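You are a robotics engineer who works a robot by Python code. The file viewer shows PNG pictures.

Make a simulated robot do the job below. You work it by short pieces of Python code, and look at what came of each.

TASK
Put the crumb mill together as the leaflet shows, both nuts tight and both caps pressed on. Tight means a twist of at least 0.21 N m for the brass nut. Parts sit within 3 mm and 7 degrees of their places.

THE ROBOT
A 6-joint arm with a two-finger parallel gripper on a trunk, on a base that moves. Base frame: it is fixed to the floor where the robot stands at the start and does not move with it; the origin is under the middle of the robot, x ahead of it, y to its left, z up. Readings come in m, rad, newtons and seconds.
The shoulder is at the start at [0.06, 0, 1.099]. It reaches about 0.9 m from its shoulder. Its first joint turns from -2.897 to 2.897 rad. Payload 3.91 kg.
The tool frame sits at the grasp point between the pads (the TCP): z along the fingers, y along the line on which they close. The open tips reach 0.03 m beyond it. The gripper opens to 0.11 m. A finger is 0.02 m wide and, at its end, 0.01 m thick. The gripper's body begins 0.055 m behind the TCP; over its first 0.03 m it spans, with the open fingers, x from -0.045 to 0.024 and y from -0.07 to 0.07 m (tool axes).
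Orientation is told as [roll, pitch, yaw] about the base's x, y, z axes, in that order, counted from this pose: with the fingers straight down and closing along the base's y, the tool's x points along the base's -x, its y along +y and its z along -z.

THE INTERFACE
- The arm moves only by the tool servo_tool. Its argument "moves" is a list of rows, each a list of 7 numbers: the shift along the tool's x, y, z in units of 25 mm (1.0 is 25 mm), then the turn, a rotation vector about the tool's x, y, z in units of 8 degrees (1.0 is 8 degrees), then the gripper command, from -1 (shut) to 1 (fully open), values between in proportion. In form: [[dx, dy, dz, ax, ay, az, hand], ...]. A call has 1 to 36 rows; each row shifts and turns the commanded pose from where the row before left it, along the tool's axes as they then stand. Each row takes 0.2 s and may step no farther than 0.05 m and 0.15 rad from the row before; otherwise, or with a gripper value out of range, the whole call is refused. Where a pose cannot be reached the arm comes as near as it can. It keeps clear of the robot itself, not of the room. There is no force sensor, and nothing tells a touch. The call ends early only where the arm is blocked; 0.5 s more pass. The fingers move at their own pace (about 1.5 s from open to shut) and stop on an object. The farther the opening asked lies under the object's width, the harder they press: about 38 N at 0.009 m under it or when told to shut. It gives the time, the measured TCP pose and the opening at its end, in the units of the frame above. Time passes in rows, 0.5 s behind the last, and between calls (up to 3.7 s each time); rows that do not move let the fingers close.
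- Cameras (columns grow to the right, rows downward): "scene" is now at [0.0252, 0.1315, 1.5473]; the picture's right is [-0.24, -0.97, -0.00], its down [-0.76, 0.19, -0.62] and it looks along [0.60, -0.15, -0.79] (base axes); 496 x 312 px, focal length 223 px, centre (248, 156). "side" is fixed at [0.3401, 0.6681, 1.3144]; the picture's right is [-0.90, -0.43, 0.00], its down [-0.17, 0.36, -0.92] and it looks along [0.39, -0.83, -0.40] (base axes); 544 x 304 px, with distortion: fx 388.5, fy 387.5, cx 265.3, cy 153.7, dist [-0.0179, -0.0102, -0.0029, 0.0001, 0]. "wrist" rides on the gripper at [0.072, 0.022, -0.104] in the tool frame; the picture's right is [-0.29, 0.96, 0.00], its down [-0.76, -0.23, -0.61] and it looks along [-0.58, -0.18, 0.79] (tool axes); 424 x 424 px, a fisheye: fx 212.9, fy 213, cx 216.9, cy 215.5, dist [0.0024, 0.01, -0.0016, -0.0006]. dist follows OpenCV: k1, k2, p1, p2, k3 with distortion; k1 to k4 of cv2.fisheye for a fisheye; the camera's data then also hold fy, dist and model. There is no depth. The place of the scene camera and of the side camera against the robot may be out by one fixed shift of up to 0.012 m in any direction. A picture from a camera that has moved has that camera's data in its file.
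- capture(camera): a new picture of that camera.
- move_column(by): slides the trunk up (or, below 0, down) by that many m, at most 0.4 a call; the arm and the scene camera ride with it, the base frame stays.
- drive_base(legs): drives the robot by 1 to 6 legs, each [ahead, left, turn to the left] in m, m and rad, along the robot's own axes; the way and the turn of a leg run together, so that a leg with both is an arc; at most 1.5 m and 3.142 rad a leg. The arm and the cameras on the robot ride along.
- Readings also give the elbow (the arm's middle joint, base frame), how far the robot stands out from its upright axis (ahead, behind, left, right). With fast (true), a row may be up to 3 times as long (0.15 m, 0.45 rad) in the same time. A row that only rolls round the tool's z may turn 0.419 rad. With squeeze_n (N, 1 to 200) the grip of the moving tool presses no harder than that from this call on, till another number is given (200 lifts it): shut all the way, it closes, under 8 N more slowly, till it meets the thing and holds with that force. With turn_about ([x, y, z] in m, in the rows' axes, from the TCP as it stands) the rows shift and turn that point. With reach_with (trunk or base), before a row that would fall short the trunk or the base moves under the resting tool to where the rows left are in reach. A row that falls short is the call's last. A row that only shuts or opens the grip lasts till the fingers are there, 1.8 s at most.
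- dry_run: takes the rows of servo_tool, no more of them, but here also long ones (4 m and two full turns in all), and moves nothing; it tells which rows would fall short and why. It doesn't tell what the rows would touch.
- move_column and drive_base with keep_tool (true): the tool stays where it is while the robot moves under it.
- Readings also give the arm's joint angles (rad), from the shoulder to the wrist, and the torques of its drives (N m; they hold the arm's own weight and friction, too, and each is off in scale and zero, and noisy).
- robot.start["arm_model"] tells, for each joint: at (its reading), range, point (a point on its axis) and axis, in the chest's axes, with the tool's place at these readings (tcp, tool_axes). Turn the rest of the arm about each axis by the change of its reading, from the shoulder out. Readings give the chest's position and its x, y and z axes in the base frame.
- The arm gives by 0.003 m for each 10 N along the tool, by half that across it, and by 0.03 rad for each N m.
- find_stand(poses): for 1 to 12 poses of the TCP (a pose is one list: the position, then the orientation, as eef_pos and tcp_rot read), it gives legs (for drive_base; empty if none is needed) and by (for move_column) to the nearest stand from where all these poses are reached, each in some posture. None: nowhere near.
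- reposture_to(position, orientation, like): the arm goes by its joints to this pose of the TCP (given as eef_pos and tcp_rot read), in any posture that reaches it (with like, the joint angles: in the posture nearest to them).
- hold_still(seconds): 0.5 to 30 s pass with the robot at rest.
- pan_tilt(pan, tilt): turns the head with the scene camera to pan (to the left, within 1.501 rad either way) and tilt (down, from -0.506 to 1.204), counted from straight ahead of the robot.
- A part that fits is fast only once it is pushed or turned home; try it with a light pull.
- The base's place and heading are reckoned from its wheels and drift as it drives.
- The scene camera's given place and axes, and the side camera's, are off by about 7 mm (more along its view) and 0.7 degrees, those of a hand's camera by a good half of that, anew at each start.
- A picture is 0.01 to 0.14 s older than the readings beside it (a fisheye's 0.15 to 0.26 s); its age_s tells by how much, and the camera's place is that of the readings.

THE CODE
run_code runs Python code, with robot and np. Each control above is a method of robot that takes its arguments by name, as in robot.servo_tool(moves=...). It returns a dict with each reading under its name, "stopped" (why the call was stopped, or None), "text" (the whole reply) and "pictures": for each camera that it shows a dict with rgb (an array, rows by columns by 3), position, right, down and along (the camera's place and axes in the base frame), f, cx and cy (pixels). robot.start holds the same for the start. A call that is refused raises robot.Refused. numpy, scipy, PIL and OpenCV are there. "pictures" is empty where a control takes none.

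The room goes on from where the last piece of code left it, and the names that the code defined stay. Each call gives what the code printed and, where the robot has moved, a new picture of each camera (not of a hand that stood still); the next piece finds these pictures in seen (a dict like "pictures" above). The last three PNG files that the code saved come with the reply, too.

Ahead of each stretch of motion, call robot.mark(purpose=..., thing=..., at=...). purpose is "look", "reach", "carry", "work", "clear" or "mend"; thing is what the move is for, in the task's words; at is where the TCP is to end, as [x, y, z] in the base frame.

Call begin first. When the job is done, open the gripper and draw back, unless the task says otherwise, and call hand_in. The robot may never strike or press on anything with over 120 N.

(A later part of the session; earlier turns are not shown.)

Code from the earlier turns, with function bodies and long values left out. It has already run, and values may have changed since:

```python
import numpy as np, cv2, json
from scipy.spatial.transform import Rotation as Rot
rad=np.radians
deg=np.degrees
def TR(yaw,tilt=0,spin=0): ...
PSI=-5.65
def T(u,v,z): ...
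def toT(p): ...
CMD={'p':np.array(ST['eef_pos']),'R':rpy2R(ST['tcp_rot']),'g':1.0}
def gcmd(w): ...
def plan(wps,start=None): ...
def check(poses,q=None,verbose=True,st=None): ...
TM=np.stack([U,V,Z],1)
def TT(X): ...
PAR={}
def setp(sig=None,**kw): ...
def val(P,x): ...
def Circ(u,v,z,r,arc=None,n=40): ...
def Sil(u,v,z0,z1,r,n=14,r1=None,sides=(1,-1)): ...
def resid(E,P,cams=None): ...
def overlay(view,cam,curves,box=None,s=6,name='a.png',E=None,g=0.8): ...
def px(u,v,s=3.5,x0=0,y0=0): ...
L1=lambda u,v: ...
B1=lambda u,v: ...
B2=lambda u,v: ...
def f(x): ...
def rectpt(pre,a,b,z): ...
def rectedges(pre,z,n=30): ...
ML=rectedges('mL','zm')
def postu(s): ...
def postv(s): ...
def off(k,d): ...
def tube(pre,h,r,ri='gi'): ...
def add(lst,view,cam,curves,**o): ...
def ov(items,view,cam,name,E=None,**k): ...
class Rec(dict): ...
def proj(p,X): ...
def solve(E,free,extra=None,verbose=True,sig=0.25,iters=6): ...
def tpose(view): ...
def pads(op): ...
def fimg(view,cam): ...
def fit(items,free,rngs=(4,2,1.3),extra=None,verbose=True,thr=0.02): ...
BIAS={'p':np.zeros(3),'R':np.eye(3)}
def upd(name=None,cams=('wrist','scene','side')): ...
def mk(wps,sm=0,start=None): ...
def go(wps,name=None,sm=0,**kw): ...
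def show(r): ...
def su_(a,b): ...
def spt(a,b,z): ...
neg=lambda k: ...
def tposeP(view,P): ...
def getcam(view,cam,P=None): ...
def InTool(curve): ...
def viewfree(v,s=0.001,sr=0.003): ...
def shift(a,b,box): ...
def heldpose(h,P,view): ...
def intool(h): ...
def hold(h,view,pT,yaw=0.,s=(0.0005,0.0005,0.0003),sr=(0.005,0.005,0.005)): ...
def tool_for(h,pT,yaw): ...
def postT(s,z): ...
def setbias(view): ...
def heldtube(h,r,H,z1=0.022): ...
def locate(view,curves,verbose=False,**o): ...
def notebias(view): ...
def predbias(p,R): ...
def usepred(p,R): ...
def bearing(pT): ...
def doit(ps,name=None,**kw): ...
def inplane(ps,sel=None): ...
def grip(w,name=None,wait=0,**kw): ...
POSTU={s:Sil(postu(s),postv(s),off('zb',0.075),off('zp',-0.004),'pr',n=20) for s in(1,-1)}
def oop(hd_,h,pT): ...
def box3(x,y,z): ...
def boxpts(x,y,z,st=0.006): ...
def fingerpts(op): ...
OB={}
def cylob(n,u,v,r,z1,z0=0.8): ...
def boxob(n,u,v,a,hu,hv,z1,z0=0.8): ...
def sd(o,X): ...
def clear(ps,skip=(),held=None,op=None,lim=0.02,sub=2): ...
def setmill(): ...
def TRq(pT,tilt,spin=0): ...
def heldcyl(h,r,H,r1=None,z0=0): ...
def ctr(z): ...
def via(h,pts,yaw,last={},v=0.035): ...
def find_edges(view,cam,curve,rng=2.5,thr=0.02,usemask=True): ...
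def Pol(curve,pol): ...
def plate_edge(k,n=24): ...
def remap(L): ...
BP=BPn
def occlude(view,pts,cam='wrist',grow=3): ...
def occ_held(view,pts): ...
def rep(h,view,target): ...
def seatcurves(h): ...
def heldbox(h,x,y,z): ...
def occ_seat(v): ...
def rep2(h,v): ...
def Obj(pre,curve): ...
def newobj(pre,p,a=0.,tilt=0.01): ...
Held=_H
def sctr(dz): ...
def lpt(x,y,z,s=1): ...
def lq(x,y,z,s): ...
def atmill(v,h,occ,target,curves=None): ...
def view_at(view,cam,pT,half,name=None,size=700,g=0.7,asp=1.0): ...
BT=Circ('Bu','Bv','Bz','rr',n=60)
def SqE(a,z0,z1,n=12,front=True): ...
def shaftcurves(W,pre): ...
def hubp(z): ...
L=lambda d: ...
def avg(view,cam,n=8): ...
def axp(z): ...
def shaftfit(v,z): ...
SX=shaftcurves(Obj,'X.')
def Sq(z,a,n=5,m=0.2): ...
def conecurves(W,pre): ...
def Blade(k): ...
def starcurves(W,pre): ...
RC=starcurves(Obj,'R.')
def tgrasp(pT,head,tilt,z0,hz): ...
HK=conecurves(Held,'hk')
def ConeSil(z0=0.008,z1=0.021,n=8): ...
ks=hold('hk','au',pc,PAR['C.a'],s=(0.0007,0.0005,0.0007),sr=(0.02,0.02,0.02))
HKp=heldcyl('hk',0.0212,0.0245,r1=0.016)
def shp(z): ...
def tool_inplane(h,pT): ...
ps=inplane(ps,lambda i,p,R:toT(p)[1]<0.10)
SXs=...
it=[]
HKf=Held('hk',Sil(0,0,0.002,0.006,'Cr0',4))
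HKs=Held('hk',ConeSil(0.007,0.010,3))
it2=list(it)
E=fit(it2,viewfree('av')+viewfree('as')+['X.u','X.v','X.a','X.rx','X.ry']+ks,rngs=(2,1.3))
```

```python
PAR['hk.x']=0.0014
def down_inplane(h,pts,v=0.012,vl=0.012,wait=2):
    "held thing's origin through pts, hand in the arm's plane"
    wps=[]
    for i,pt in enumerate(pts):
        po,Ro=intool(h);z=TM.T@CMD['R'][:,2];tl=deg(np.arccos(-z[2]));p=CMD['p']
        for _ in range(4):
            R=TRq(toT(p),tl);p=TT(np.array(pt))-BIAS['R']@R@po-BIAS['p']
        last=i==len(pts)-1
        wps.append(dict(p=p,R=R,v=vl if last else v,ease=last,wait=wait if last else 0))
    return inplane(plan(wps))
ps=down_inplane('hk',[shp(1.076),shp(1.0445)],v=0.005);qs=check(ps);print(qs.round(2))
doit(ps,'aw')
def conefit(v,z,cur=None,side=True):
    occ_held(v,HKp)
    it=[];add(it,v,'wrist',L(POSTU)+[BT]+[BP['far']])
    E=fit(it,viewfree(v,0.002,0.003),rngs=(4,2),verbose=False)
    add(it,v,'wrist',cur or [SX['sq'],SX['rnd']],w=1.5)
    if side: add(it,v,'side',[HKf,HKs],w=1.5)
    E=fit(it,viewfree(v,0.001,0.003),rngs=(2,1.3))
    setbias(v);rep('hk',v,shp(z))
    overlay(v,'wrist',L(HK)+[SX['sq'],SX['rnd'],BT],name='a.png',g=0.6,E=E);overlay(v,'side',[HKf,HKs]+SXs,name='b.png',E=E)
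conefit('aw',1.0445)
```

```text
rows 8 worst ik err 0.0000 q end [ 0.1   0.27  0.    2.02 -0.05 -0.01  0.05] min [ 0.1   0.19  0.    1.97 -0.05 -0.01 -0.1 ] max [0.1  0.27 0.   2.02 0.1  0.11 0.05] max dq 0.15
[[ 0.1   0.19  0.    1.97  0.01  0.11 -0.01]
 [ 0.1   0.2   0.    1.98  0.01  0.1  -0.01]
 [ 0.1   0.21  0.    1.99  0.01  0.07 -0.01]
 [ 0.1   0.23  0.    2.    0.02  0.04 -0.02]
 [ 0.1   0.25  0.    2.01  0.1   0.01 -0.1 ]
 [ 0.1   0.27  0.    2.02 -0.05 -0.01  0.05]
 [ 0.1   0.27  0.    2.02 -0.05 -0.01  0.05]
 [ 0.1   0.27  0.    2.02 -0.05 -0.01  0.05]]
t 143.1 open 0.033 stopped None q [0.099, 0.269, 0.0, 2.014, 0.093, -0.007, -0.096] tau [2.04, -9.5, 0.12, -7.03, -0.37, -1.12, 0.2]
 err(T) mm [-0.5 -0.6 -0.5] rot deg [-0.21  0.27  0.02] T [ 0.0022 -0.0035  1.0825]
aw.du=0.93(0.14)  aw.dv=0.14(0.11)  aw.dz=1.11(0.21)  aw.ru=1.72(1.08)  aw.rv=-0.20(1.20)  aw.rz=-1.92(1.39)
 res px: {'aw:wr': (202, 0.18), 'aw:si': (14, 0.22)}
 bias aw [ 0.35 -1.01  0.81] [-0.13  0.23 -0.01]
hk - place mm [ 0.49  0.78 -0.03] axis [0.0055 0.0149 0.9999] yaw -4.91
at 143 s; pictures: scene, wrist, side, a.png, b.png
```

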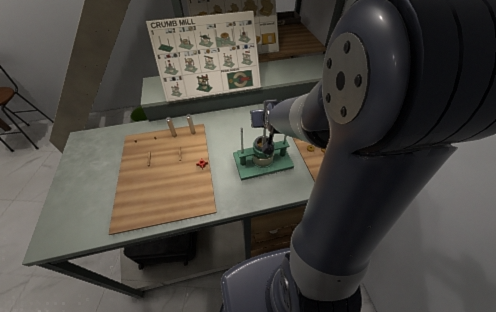

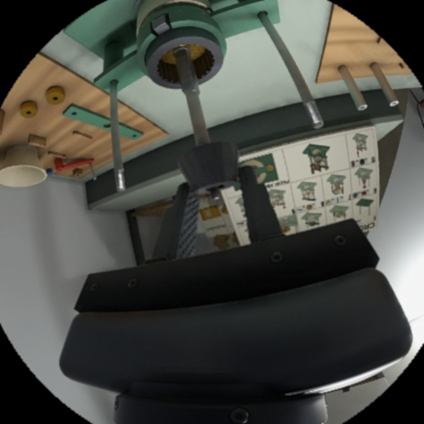

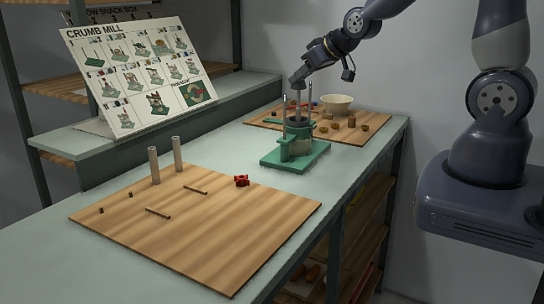

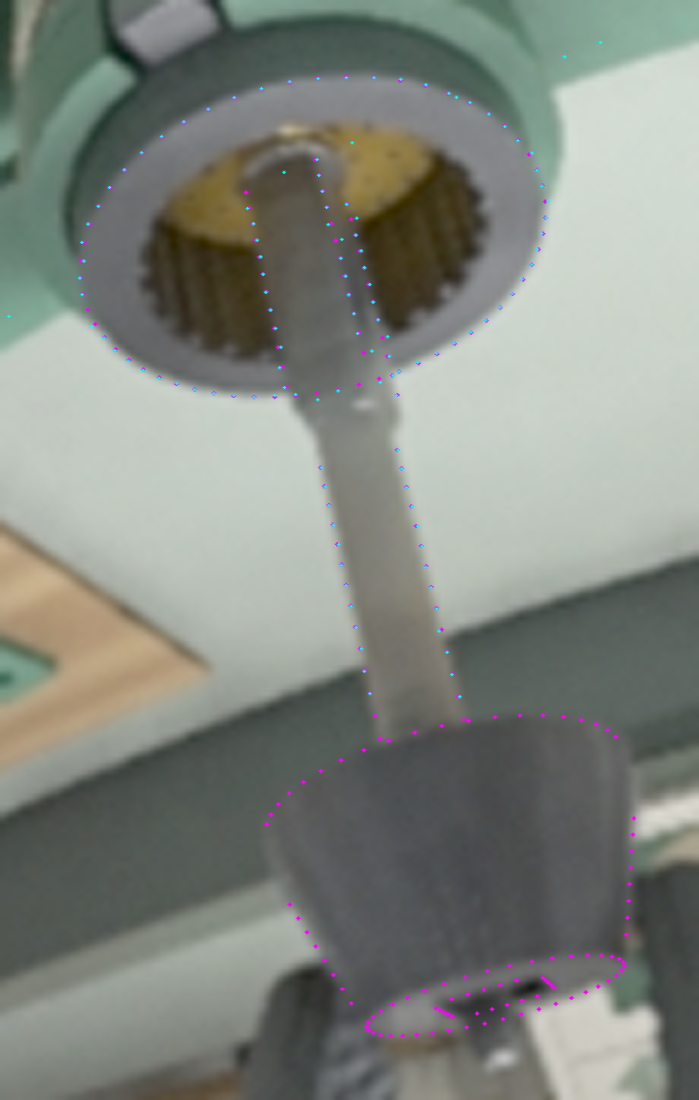

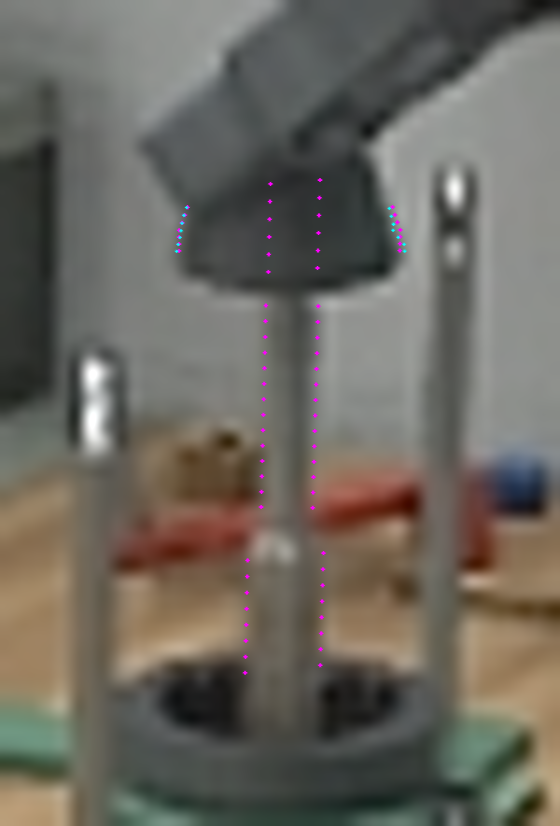

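```python
ps=down_inplane('hk',[shp(1.0425),shp(1.0335)],v=0.003,vl=0.005);qs=check(ps)
doit(ps,'ax')
conefit('ax',1.0335,cur=[SX['sq'],Obj('X.',Sil(0,0,0.078,0.105,'xr'))])
```

```text
rows 6 worst ik err 0.0000 q end [ 0.1   0.3   0.    2.03 -0.01 -0.05  0.01] min [ 0.1   0.27  0.    2.02 -0.04 -0.05  0.01] max [ 0.1   0.3   0.    2.03 -0.01 -0.02  0.04] max dq 0.01
t 144.4 open 0.033 stopped None q [0.101, 0.29, 0.0, 2.028, 0.012, -0.044, -0.017] tau [1.88, -10.14, 0.14, -6.83, -0.31, -1.15, 0.18]
 err(T) mm [-1.3 -1.7  1.1] rot deg [-0.25  0.27  0.07] T [ 0.0009 -0.0053  1.0731]
ax.du=-0.21(0.13)  ax.dv=-0.23(0.11)  ax.dz=0.52(0.19)  ax.ru=-1.59(1.11)  ax.rv=2.22(1.36)  ax.rz=0.25(1.39)
 res px: {'ax:wr': (199, 0.16), 'ax:si': (14, 0.09)}
 bias ax [-0.07 -1.62  1.39] [-0.25  0.4   0.  ]
hk - place mm [-0.53 -0.69  0.55] axis [0.0084 0.017  0.9998] yaw -4.99
at 144 s; pictures: scene, wrist, side, a.png, b.png
```

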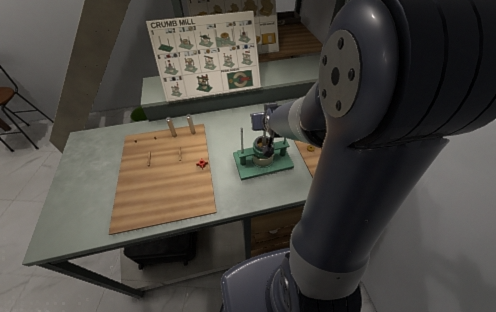

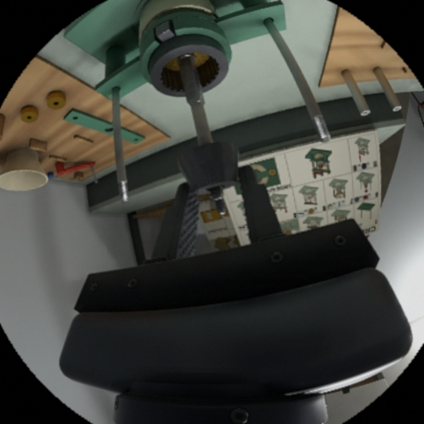

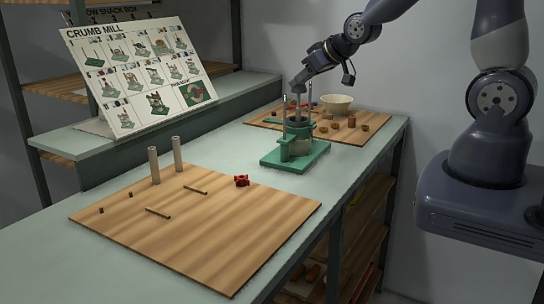

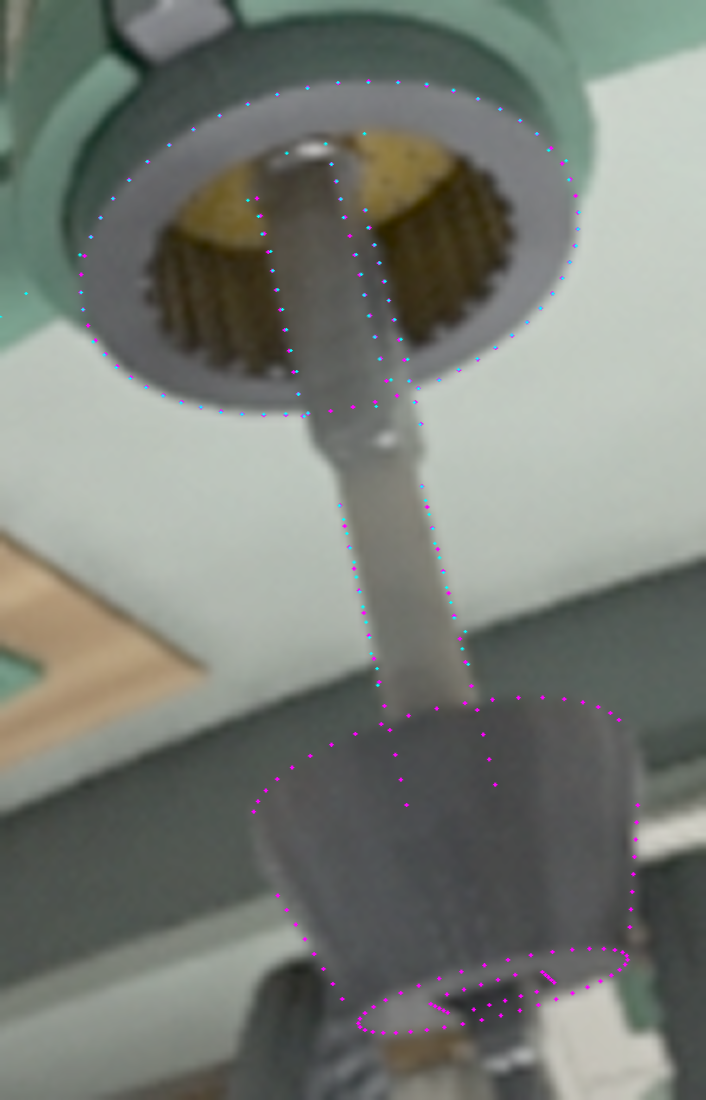

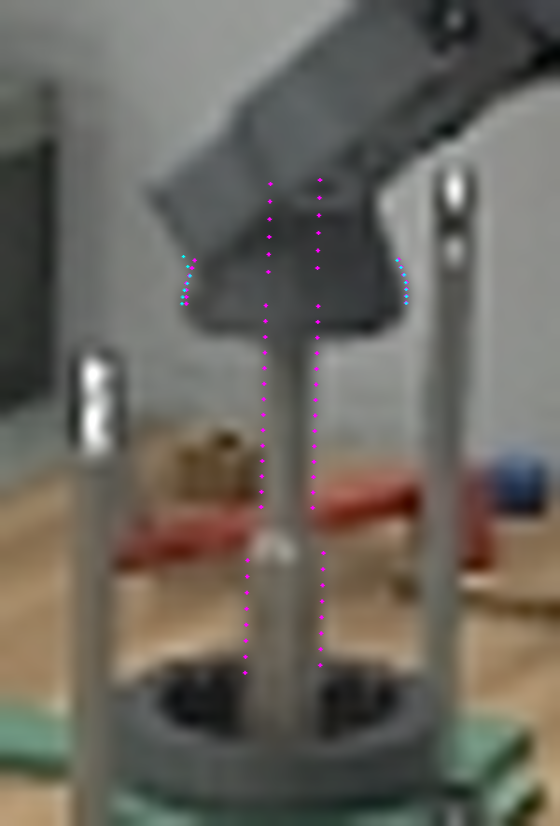

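```python
BIAS.update(p=TM@np.array([0.00015,-0.0013,0.0011]),R=Rot.from_rotvec(TM@rad(np.array([-0.2,0.3,0]))).as_matrix())
ya=deg(PAR['X.a'])
zs=[1.026,1.018,1.010,1.003,0.998,0.9945];ys=np.array([0.03,0.15,0.4,0.7,0.92,1.0])
R_0=CMD['R'].copy();R_1=BIAS['R'].T@tool_for('hk',shp(0.9945),rad(ya))[1];rv=Rot.from_matrix(R_1@R_0.T).as_rotvec();po,_=intool('hk')
ps=[]
for z,f in zip(zs,ys):
    R=Rot.from_rotvec(rv*f).as_matrix()@R_0;ps.append((TT(shp(z))-BIAS['R']@R@po-BIAS['p'],R,-1))
ps+=[ps[-1]]*2
print(check(ps).round(2));clear(ps,op=0.033)
doit(ps,'ay')
conefit('ay',0.9945,cur=[Obj('X.',SqE('xa',0.04,0.064))])
```

```text
rows 8 worst ik err 0.0000 q end [ 0.17  0.41  0.    2.06 -0.69 -0.25  0.57] min [ 0.1   0.32  0.    2.04 -0.69 -0.25  0.05] max [ 0.17  0.41  0.    2.06 -0.06 -0.08  0.57] max dq 0.21
[[ 0.1   0.32  0.    2.04 -0.06 -0.08  0.05]
 [ 0.11  0.34  0.    2.05 -0.21 -0.11  0.19]
 [ 0.13  0.36  0.    2.05 -0.42 -0.15  0.37]
 [ 0.15  0.38  0.    2.06 -0.59 -0.2   0.51]
 [ 0.17  0.4   0.    2.06 -0.68 -0.23  0.57]
 [ 0.17  0.41  0.    2.06 -0.69 -0.25  0.57]
 [ 0.17  0.41  0.    2.06 -0.69 -0.25  0.57]
 [ 0.17  0.41  0.    2.06 -0.69 -0.25  0.57]]
 clear mm: {'fing-shaft': (9.5, 0)}
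t 146.1 open 0.033 stopped None q [0.178, 0.403, 0.0, 2.059, -0.735, -0.243, 0.602] tau [1.81, -12.04, 0.08, -5.87, -0.2, -1.0, 0.18]
 err(T) mm [-1.3 -1.5 -0.5] rot deg [-0.06  0.19  0.15] T [ 0.0008 -0.0069  1.0322]
ay.du=0.50(0.12)  ay.dv=-0.22(0.12)  ay.dz=0.82(0.14)  ay.ru=-2.38(1.52)  ay.rv=3.84(1.33)  ay.rz=2.05(1.55)
 res px: {'ay:wr': (166, 0.21), 'ay:si': (14, 0.66)}
 bias ay [-0.37 -1.9   0.62] [-0.1  0.4  0.2]
hk - place mm [-0.6  -0.48 -0.51] axis [ 0.0018 -0.0018  1.    ] yaw 1.93
at 146 s; pictures: scene, wrist, side, a.png, b.png
```

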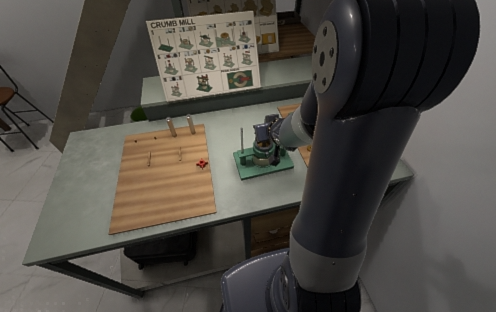

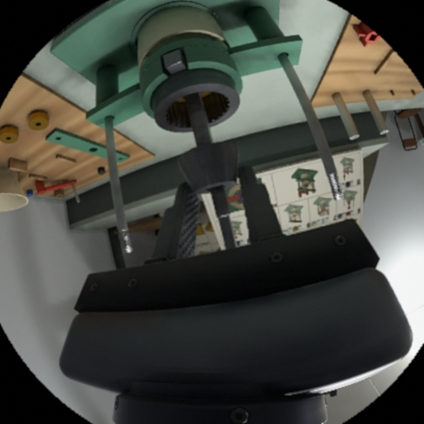

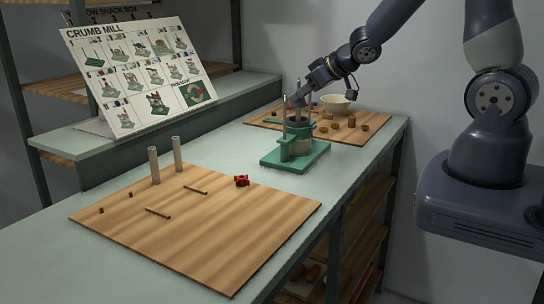

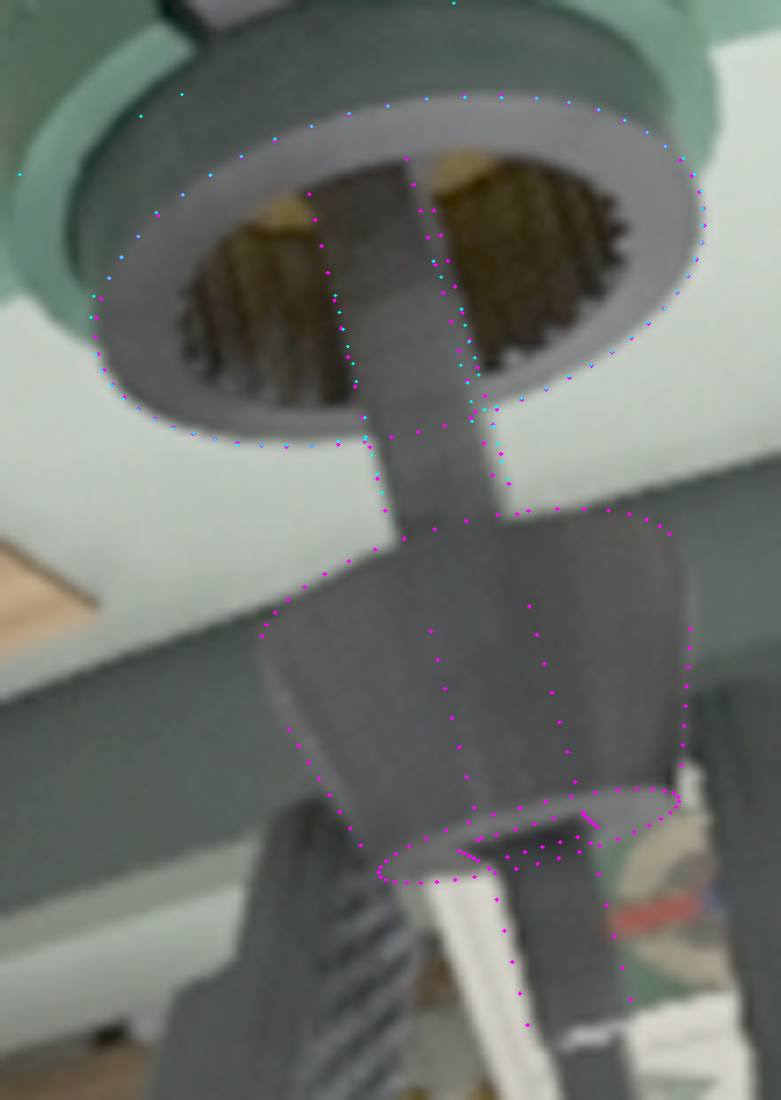

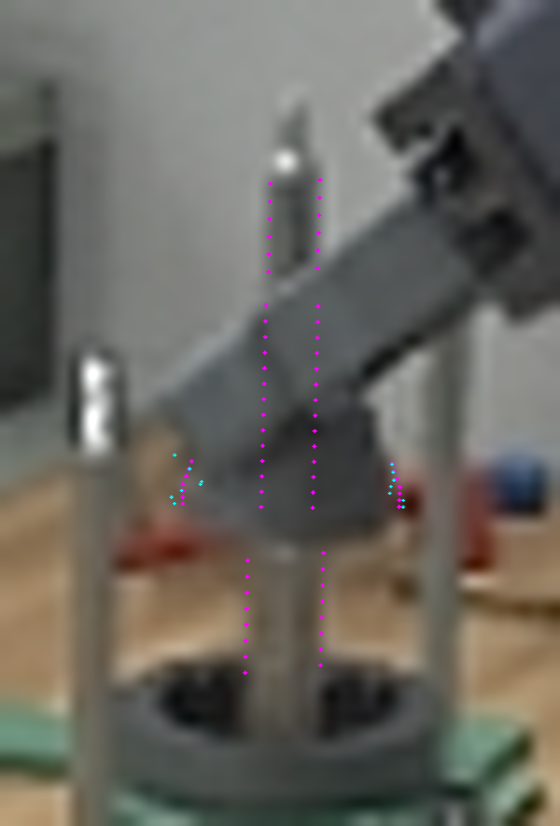

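```python
def nudge(d,v=0.004,wait=2,dR=None,g=None):
    "shift the commanded pose by d (T frame, m)"
    R=CMD['R'] if dR is None else TM@Rot.from_rotvec(dR).as_matrix()@TM.T@CMD['R']
    wp=dict(p=CMD['p']+TM@np.array(d,float),R=R,v=v,wait=wait)
    if g is not None: wp['w']=g
    return plan([wp])
doit(nudge([0.0003,0.0002,-0.0095],v=0.004),'az')
conefit('az',0.9845,cur=[Obj('X.',SqE('xa',0.04,0.056)),Obj('X.',Sil(0,0,0.098,0.118,'xr'))],side=False)
```

```text
t 147.4 open 0.033 stopped None q [0.175, 0.435, 0.0, 2.063, -0.641, -0.269, 0.508] tau [1.82, -11.88, 0.08, -5.28, -0.31, -1.14, 0.25]
 err(T) mm [ 0.1 -2.5 -0.3] rot deg [-0.1   0.19  0.1 ] T [ 0.0025 -0.0077  1.0229]
az.du=2.09(0.12)  az.dv=-0.66(0.05)  az.dz=0.52(0.13)  az.ru=0.56(0.89)  az.rv=-1.89(1.43)  az.rz=1.73(1.42)
 res px: {'az:wr': (193, 0.23)}
 bias az [ 0.23 -1.84  0.36] [0.04 0.11 0.17]
hk - place mm [ 0.51 -0.15 -0.2 ] axis [-0.0034 -0.0042  1.    ] yaw 1.9
at 147 s; pictures: scene, wrist, side, a.png, b.png
```

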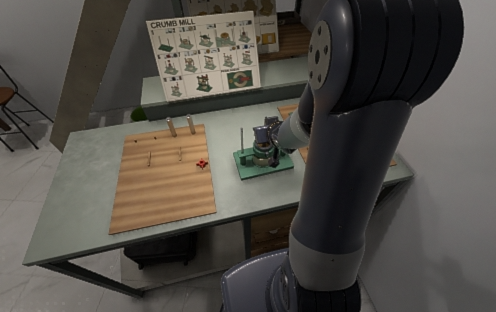

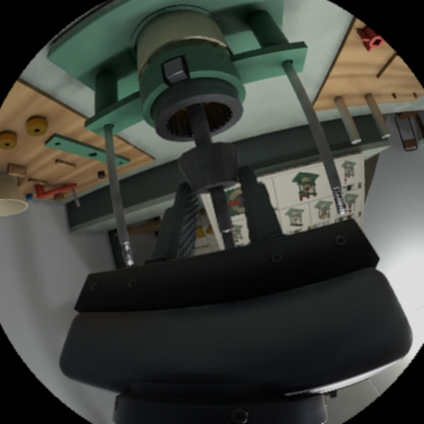

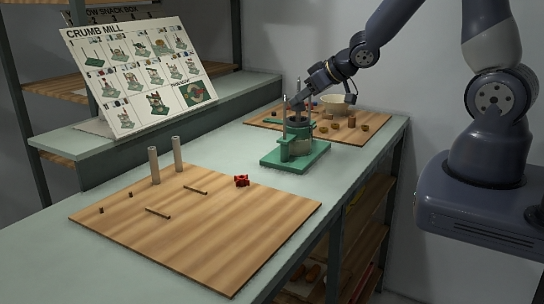

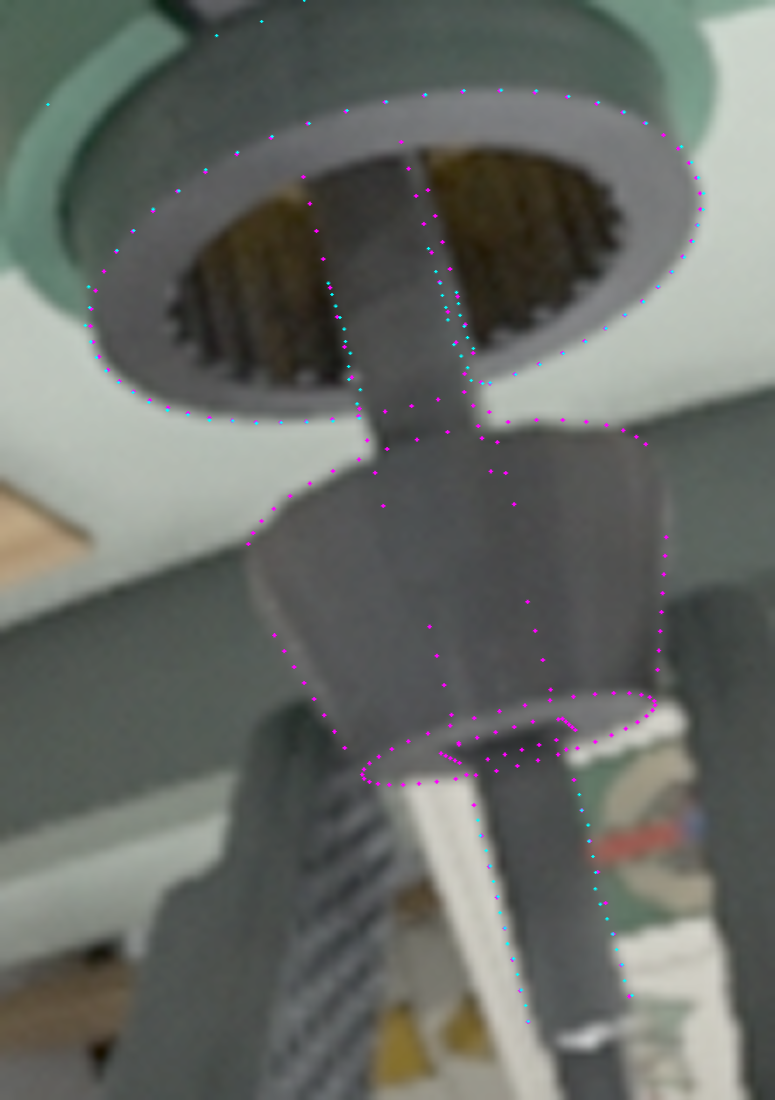

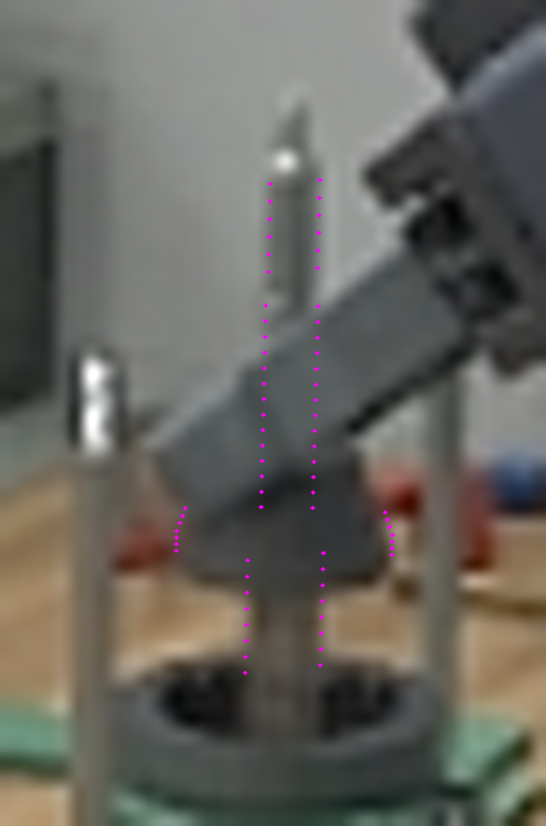

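```python
ps=nudge([-0.0002,0.0,-0.0372],v=0.010,wait=1);clear(ps,op=0.033)
ps+=[(ps[-1][0],ps[-1][1],gcmd(0.052))]*3
doit(ps,'ba')
it,E=locate('ba',L(POSTU)+[BT]+[BP['far']]);setbias('ba');rep('hk','ba',shp(0.947))
newobj('C2.',shp(0.940),PAR['X.a']);C2=conecurves(Obj,'C2.')
overlay('ba','wrist',[C2['top'],BT,SX['sq'],SX['rnd']],name='a.png',g=0.6);view_at('ba','side',shp(0.97),0.05,'b.png');
```

```text
clear mm: {'fing-burr': (2.0, 4), 'fing-shaft': (10.1, 0), 'fing-seat': (16.0, 4)}
t 149.5 open 0.052 stopped None q [0.176, 0.546, 0.0, 2.08, -0.445, -0.38, 0.298] tau [1.63, -12.39, 0.35, -3.59, -0.19, -0.9, 0.24]
 err(T) mm [-0.7 -2.1  0.7] rot deg [-0.13  0.25  0.17] T [ 0.0015 -0.0073  0.9867]
ba.du=1.67(0.12)  ba.dv=0.70(0.11)  ba.dz=1.10(0.08)  ba.ru=0.05(1.30)  ba.rv=2.70(0.92)  ba.rz=0.03(1.62)
 res px: {'ba:wr': (88, 0.18)}
 bias ba [ 0.18 -2.45  0.15] [-0.07  0.28  0.19]
hk - place mm [ 0.15 -0.87 -0.14] axis [-0.0003 -0.0022  1.    ] yaw 1.92
at 150 s; pictures: scene, wrist, side, a.png, b.png
```

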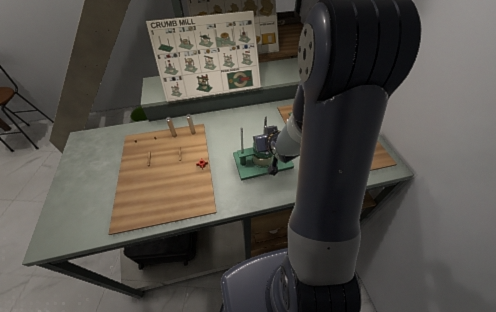

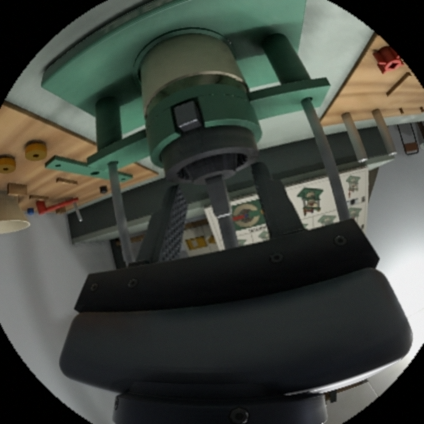

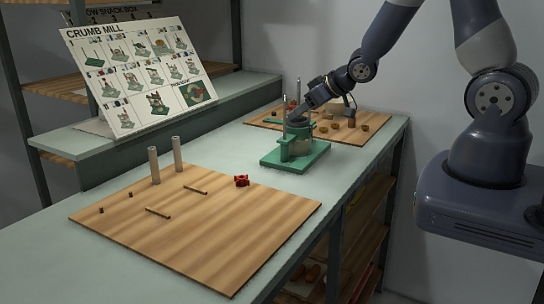

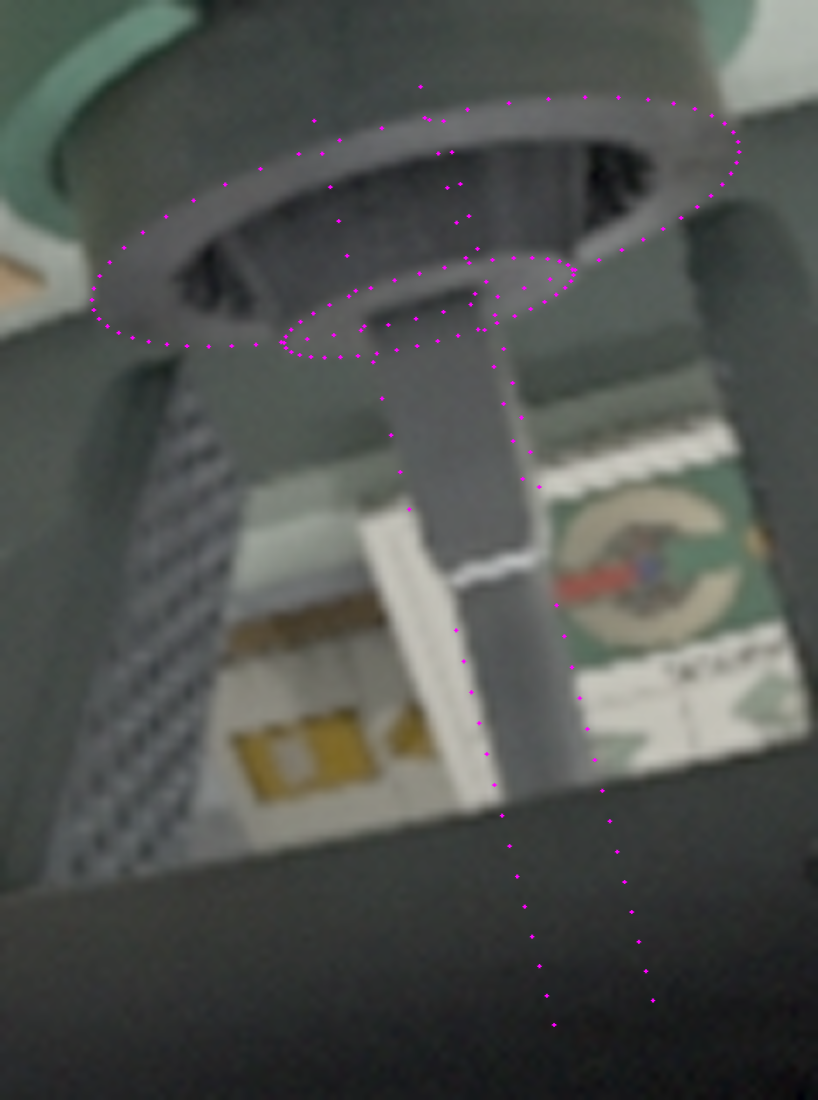

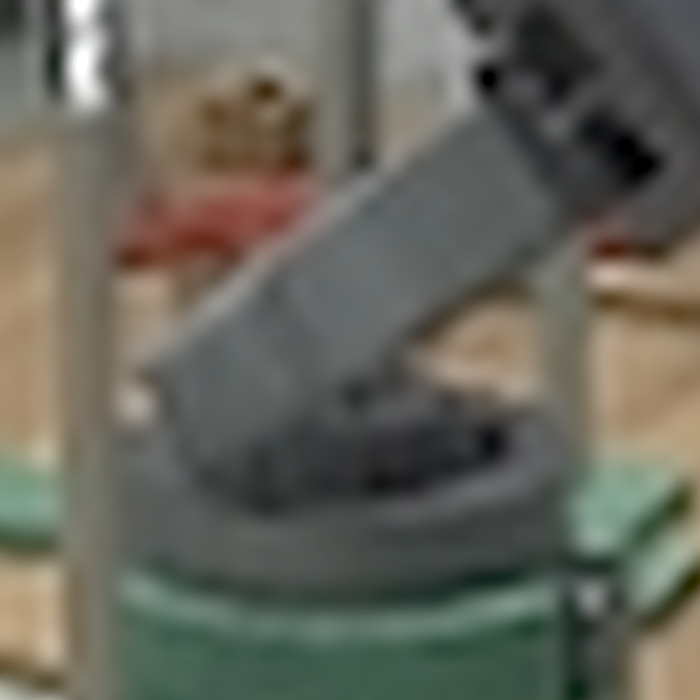

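```python
cylob('cone',PAR['X.u'],PAR['X.v'],0.016,0.9645)
TS=49
pr_=np.array([PAR['R.u'],PAR['R.v'],PAR['zm']])
pg,Rg=tgrasp(pr_,deg(PAR['R.a']),TS,0.017,0.0045)
OB.pop('star',None);cylob('star',PAR['R.u'],PAR['R.v'],0.0235,PAR['zm']+0.0222)
z_=CMD['R'][:,2];p0=CMD['p']+BIAS['p']
BIAS.update(p=TM@np.array([-0.001,-0.001,-0.0005]),R=Rot.from_rotvec(TM@rad(np.array([-0.3,0.1,0]))).as_matrix())
pre=pg-0.04*Rg[:,2]+[0,0,0.008]
wps=[dict(p=p0-0.055*z_+[0,0,0.004],w=0.052,ease=False,v=0.022),
     dict(p=T(-0.075,0.07,1.005),R=TR(PSI-1,50),ease=False,w=0.066),
     dict(p=T(-0.05,0.17,0.955),R=Rg,ease=False,v=0.04),
     dict(p=pre,R=Rg,v=0.035,wait=2)]
ps=mk(wps,sm=2);qs=check(ps);clear(ps)
print(qs[::2].round(2))
p2=mk([dict(p=pg,R=Rg,v=0.02)],start=dict(p=ps[-1][0],R=ps[-1][1],g=ps[-1][2]));q2=check(p2,q=qs[-1]);clear(ps+p2)
```

```text
rows 15 worst ik err 0.0000 q end [-0.57  0.83  0.    1.88  1.   -0.55 -0.47] min [-0.57  0.35  0.    1.88 -0.52 -0.56 -0.47] max [ 0.19  0.83  0.    2.29  1.   -0.33  0.37] max dq 0.29
 clear mm: {'fing-burr': (7.7, 0), 'fing-cone': (9.6, 0), 'fing-shaft': (19.1, 0)}
[[ 0.18  0.49  0.    2.12 -0.48 -0.37  0.33]
 [ 0.17  0.38  0.    2.2  -0.47 -0.33  0.34]
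 [-0.01  0.35  0.    2.28  0.02 -0.37  0.  ]
 [-0.28  0.45  0.    2.27  0.52 -0.48 -0.26]
 [-0.48  0.61  0.    2.15  0.8  -0.55 -0.35]
 [-0.54  0.73  0.    2.01  0.92 -0.56 -0.41]
 [-0.57  0.82  0.    1.9   0.98 -0.56 -0.46]
 [-0.57  0.83  0.    1.88  1.   -0.55 -0.47]]
rows 3 worst ik err 0.0000 q end [-0.53  0.95  0.    1.78  0.91 -0.55 -0.42] min [-0.56  0.87  0.    1.78  0.91 -0.55 -0.45] max [-0.53  0.95  0.    1.85  0.97 -0.55 -0.42] max dq 0.05
 clear mm: {'fing-table': (5.6, 17), 'fing-burr': (7.7, 0), 'fing-star': (9.4, 17), 'fing-cone': (9.6, 0), 'fing-shaft': (19.1, 0)}
at 150 s; pictures: none, as the robot has not moved
```

```python
robot.mark(purpose='reach',thing='star',at=[float(x) for x in pg])
doit(ps,'bb')
it,E=locate('bb',L(RC)+[ML['right'],ML['far'],ML['left']])
setbias('bb');ov(it,'bb','wrist','b.png',E);overlay('bb','wrist',L(RC),name='a.png',E=E);
```

```text
t 153.3 open 0.0658 stopped None q [-0.565, 0.824, 0.0, 1.887, 0.997, -0.546, -0.478] tau [2.45, -16.14, 0.05, -2.83, -0.59, -0.81, 0.24]
 err(T) mm [-0.6 -1.5  1.8] rot deg [-0.02  0.39  0.13] T [0.0055 0.2271 0.9167]
bb.du=1.15(0.47)  bb.dv=2.32(0.15)  bb.dz=0.67(0.19)  bb.ru=0.41(0.86)  bb.rv=-0.87(1.02)  bb.rz=-0.53(1.05)
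 res px: {'bb:wr': (166, 0.3)}
 bias bb [-0.32 -0.55  0.31] [-0.01  0.26  0.03]
at 153 s; pictures: scene, wrist, side, b.png, a.png
```

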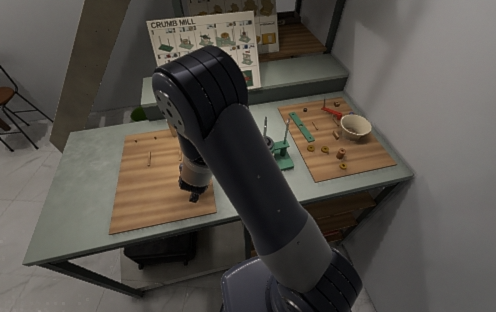

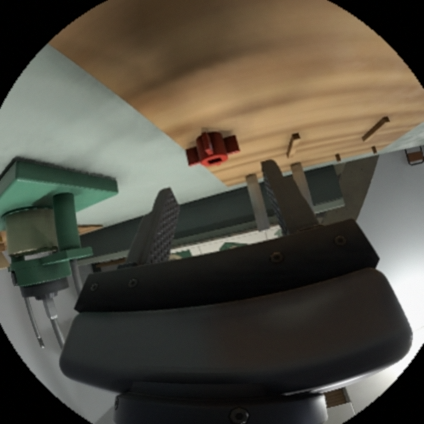

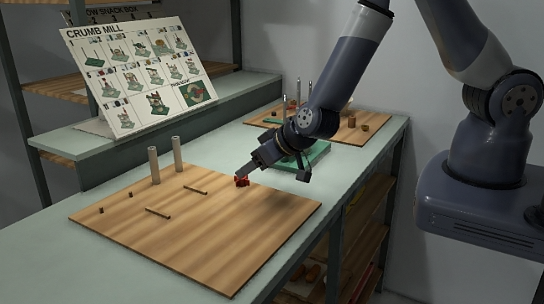

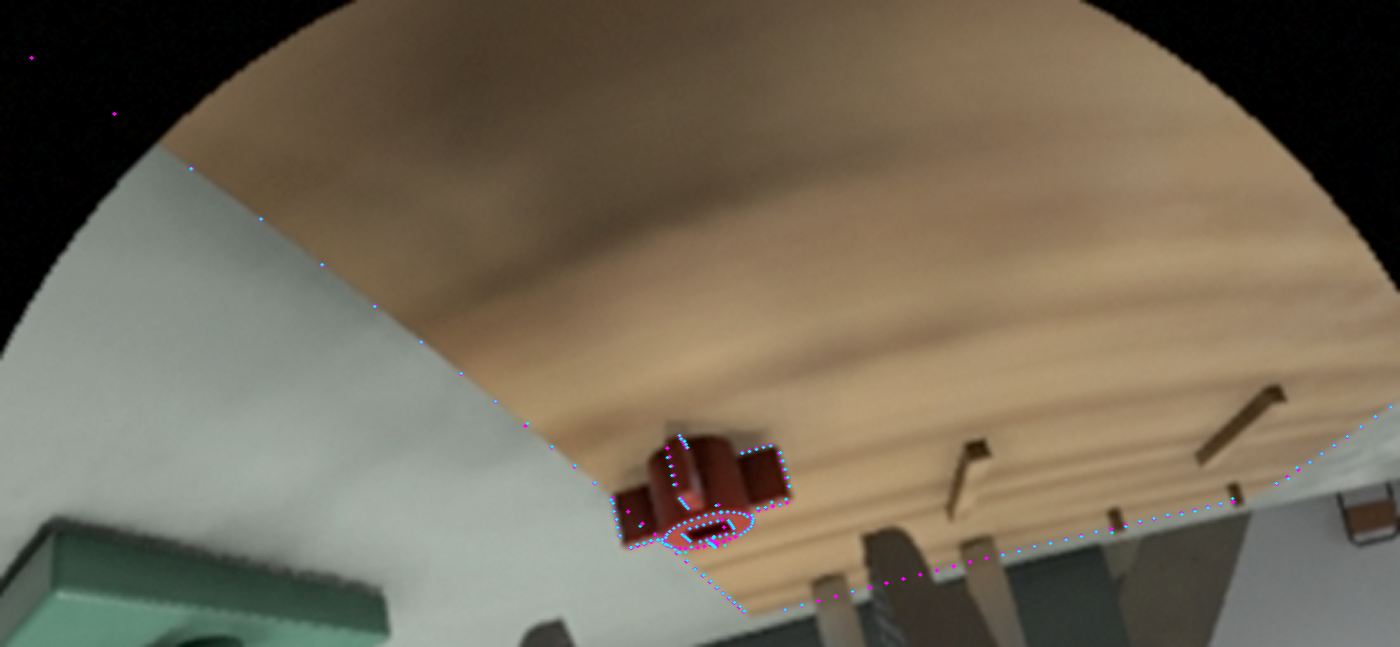

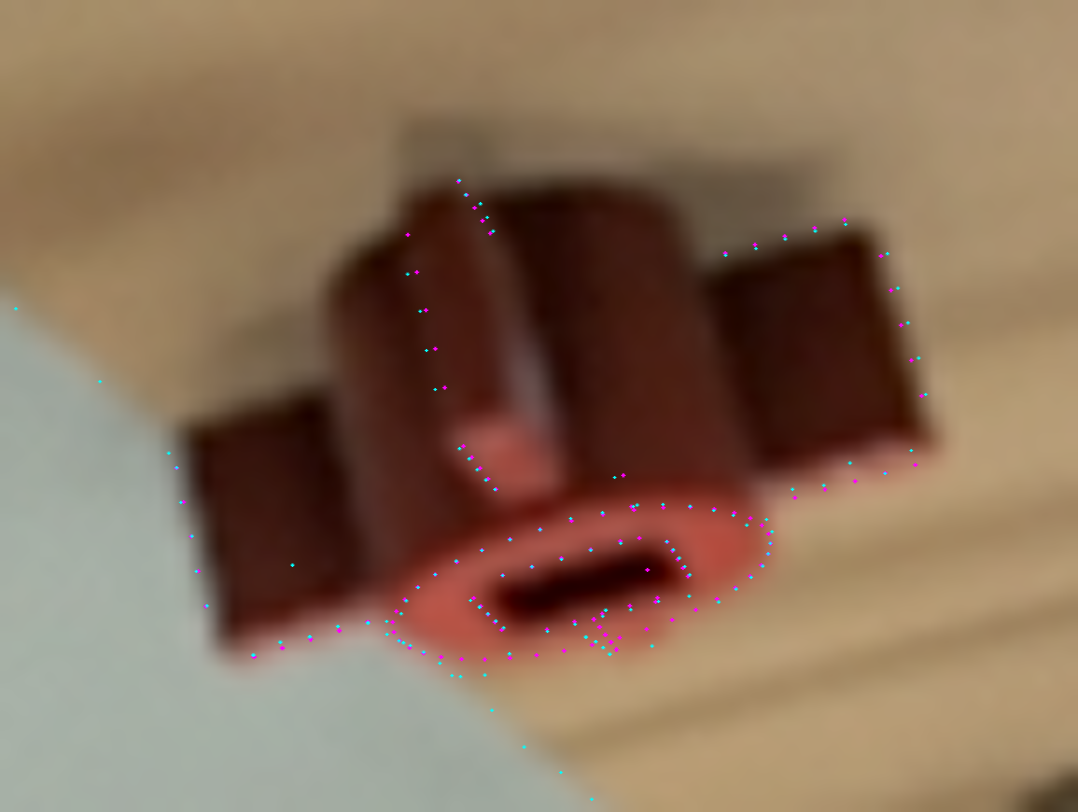

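```python
ps=mk([dict(p=pg,R=Rg,v=0.016,w=0.058,wait=1)])
ps+=[(ps[-1][0],ps[-1][1],-1)]*2
doit(ps,'bc')
def StarCurves(W,pre):
    d=dict(top=W(pre,Circ(0,0,'Rh','Rr')),sq=W(pre,Sq('Rh','Ra')),bot=W(pre,Circ(0,0,0,'Rr2','near')))
    d['side']=W(pre,lambda P,c:(np.array([[-P['Rt'],s*r,P['Rz0']] for s in(1,-1) for r in np.linspace(0.0145,0.021,5)]),np.tile([0,1.,0],(10,1))))
    d['front']=W(pre,lambda P,c:(np.array([[-P['Rb'],s*P['Rt'],z] for s in(1,-1) for z in np.linspace(0.007,0.018,5)]),np.tile([0,0,1.],(10,1))))
    d['tips']=W(pre,lambda P,c:(np.array([[-P['Rt'] if s*c['T'][1]<P['Rb'] else P['Rt'],s*P['Rb'],z] for s in(1,-1) for z in np.linspace(0.006,0.018,5)]),np.tile([0,0,1.],(10,1))))
    return d
setp(Rr2=0.012);R2=StarCurves(Obj,'R.')
it=[];add(it,'bb','wrist',L(R2)+[ML['right'],ML['far'],ML['left']]);add(it,'bc','wrist',L(R2)+[ML['right'],ML['far'],ML['left']])
for v in('ab','h','r'): add(it,v,'wrist',[RC['top'],RC['sq']])
E=fit(it,viewfree('bb')+viewfree('bc')+['R.u','R.v','R.a','Rr2','Rb','Rt','Rz0'],rngs=(3,2,1.3))
overlay('bc','wrist',L(R2),name='a.png',E=E,g=0.6);setbias('bc')
```

```text
t 155.4 open 0.0451 stopped None q [-0.522, 0.949, 0.0, 1.787, 0.909, -0.553, -0.428] tau [2.0, -17.47, 0.31, -2.99, -0.43, -0.88, 0.2]
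 err(T) mm [-1.5 -2.8  1.3] rot deg [-0.23  0.13  0.09] T [0.034  0.2235 0.8811]
bb.du=1.02(0.56)  bb.dv=2.23(0.19)  bb.dz=0.73(0.23)  bb.ru=0.92(1.00)  bb.rv=-0.43(1.19)  bb.rz=-1.42(1.24)  bc.du=0.82(0.58)  bc.dv=0.88(0.17)  bc.dz=0.06(0.13)  bc.ru=-0.73(1.13)  bc.rv=0.58(1.17)  bc.rz=-2.91(1.65)  R.u=48.19(0.07)  R.v=225.05(0.06)  R.a=-81.19(3.53)  Rr2=12.01(0.19)  Rb=22.98(0.11)  Rt=0.93(0.05)  Rz0=3.96(0.10)
 res px: {'bb:wr': (158, 0.19), 'bc:wr': (130, 0.54), 'ab:wr': (37, 0.23), 'h:wr': (60, 0.26), 'r:wr': (36, 0.22)}
 bias bc [-1.63 -2.51 -0.08] [-0.15  0.28 -0.06]
at 155 s; pictures: scene, wrist, side, a.png
```

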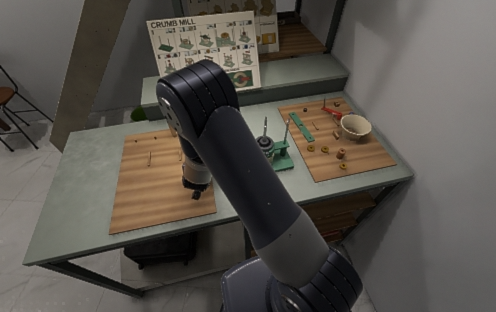

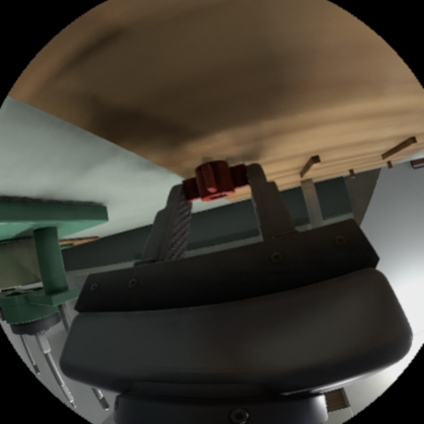

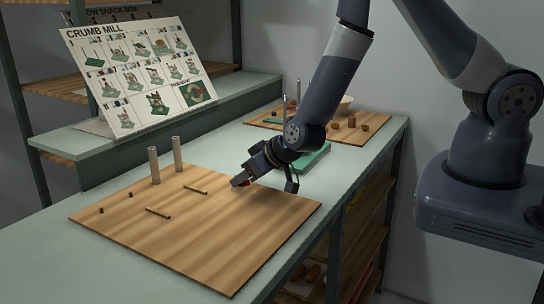

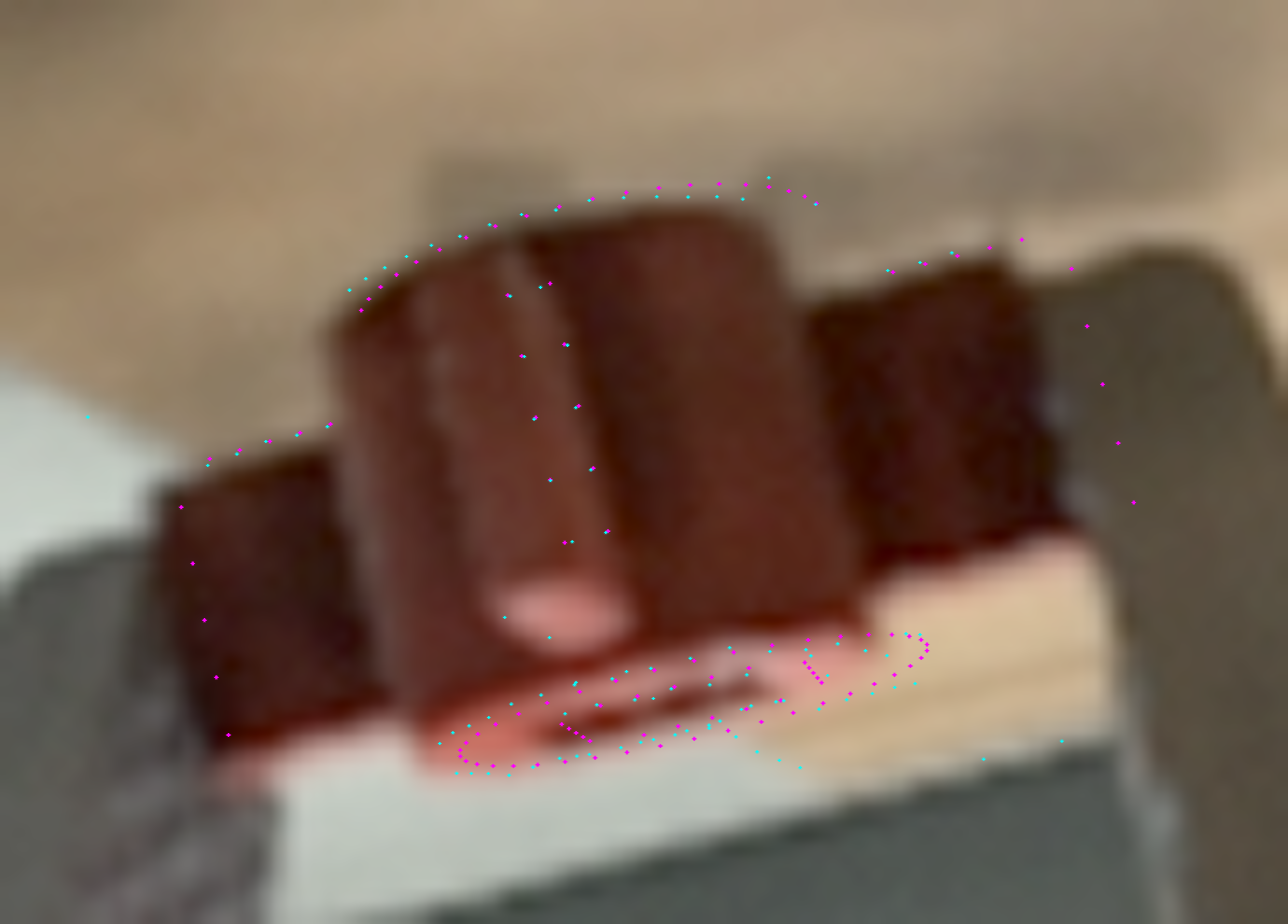

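```python
setp(Rt=0.0016);PAR['R.a']=-0.059
it=[];add(it,'bb','wrist',L(R2)+[ML['right'],ML['far'],ML['left']])
for v in('ab','h','r'): add(it,v,'wrist',L(RC) if v!='r' else [RC['top'],RC['sq'],RC['b3']])
E=fit(it,viewfree('bb')+['R.u','R.v','R.a','Rr2','Rb','Rt','Rz0'],rngs=(2,1.3))
pr_=np.array([PAR['R.u'],PAR['R.v'],PAR['zm']])
for k in viewfree('bc'): PAR[k]=0
it,E=locate('bc',[ML['right'],ML['far'],ML['left'],BP['left'],BP['far']])
p,R=tposeP('bc',PAR);pin=pr_-R[:,1]*((pr_-p)@R[:,1]);print((pin-pr_)*1000)
ks=hold('ht','bc',pin,PAR['R.a'],s=(0.0007,0.0004,0.0003),sr=(0.005,0.005,0.03))
HT=StarCurves(Held,'ht')
add(it,'bc','wrist',L(HT),mask=False)
E=fit(it,viewfree('bc')+ks,rngs=(2,1.3))
overlay('bc','wrist',L(HT),name='a.png',E=E,g=0.6);setbias('bc');rep('ht','bc',pr_);print(intool('ht'))
```

```text
bb.du=2.23(0.47)  bb.dv=1.91(0.16)  bb.dz=0.32(0.20)  bb.ru=1.71(0.99)  bb.rv=-1.03(1.19)  bb.rz=-1.22(1.19)  R.u=48.14(0.05)  R.v=224.96(0.05)  R.a=-53.48(2.40)  Rr2=11.59(0.19)  Rb=22.62(0.07)  Rt=1.86(0.05)  Rz0=4.60(0.11)
 res px: {'bb:wr': (158, 0.21), 'ab:wr': (72, 0.25), 'h:wr': (111, 0.22), 'r:wr': (48, 0.27)}
bc.du=-0.05(0.92)  bc.dv=1.19(0.29)  bc.dz=0.23(0.23)  bc.ru=-2.82(0.69)  bc.rv=-1.00(1.22)  bc.rz=-1.40(1.50)
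 res px: {'bc:wr': (62, 0.3)}
[-0.1089 -1.8392  0.0081]
held ht origin in tool [ 0.0139 -0.      0.032 ]
bc.du=-0.23(0.93)  bc.dv=1.17(0.32)  bc.dz=0.22(0.27)  bc.ru=-3.18(0.77)  bc.rv=-1.29(1.59)  bc.rz=-1.66(1.99)  ht.x=-1.23(0.30)  ht.y=-0.09(0.09)  ht.z=0.06(0.09)  ht.rx=-3.31(2.98)  ht.ry=1.99(4.16)  ht.rz=-1.79(3.66)
 res px: {'bc:wr': (169, 0.26)}
 bias bc [-2.68 -2.22  0.07] [-0.29  0.17  0.01]
ht - place mm [-1.51 -1.89  0.06] axis [0.0019 0.0036 1.    ] yaw -3.18
(array([ 0.0147, -0.0001,  0.0311]), array([[-0.6534,  0.0017, -0.757 ],
       [ 0.0039,  1.    , -0.0011],
       [ 0.757 , -0.0037, -0.6534]]))
at 155 s; pictures: a.png
```

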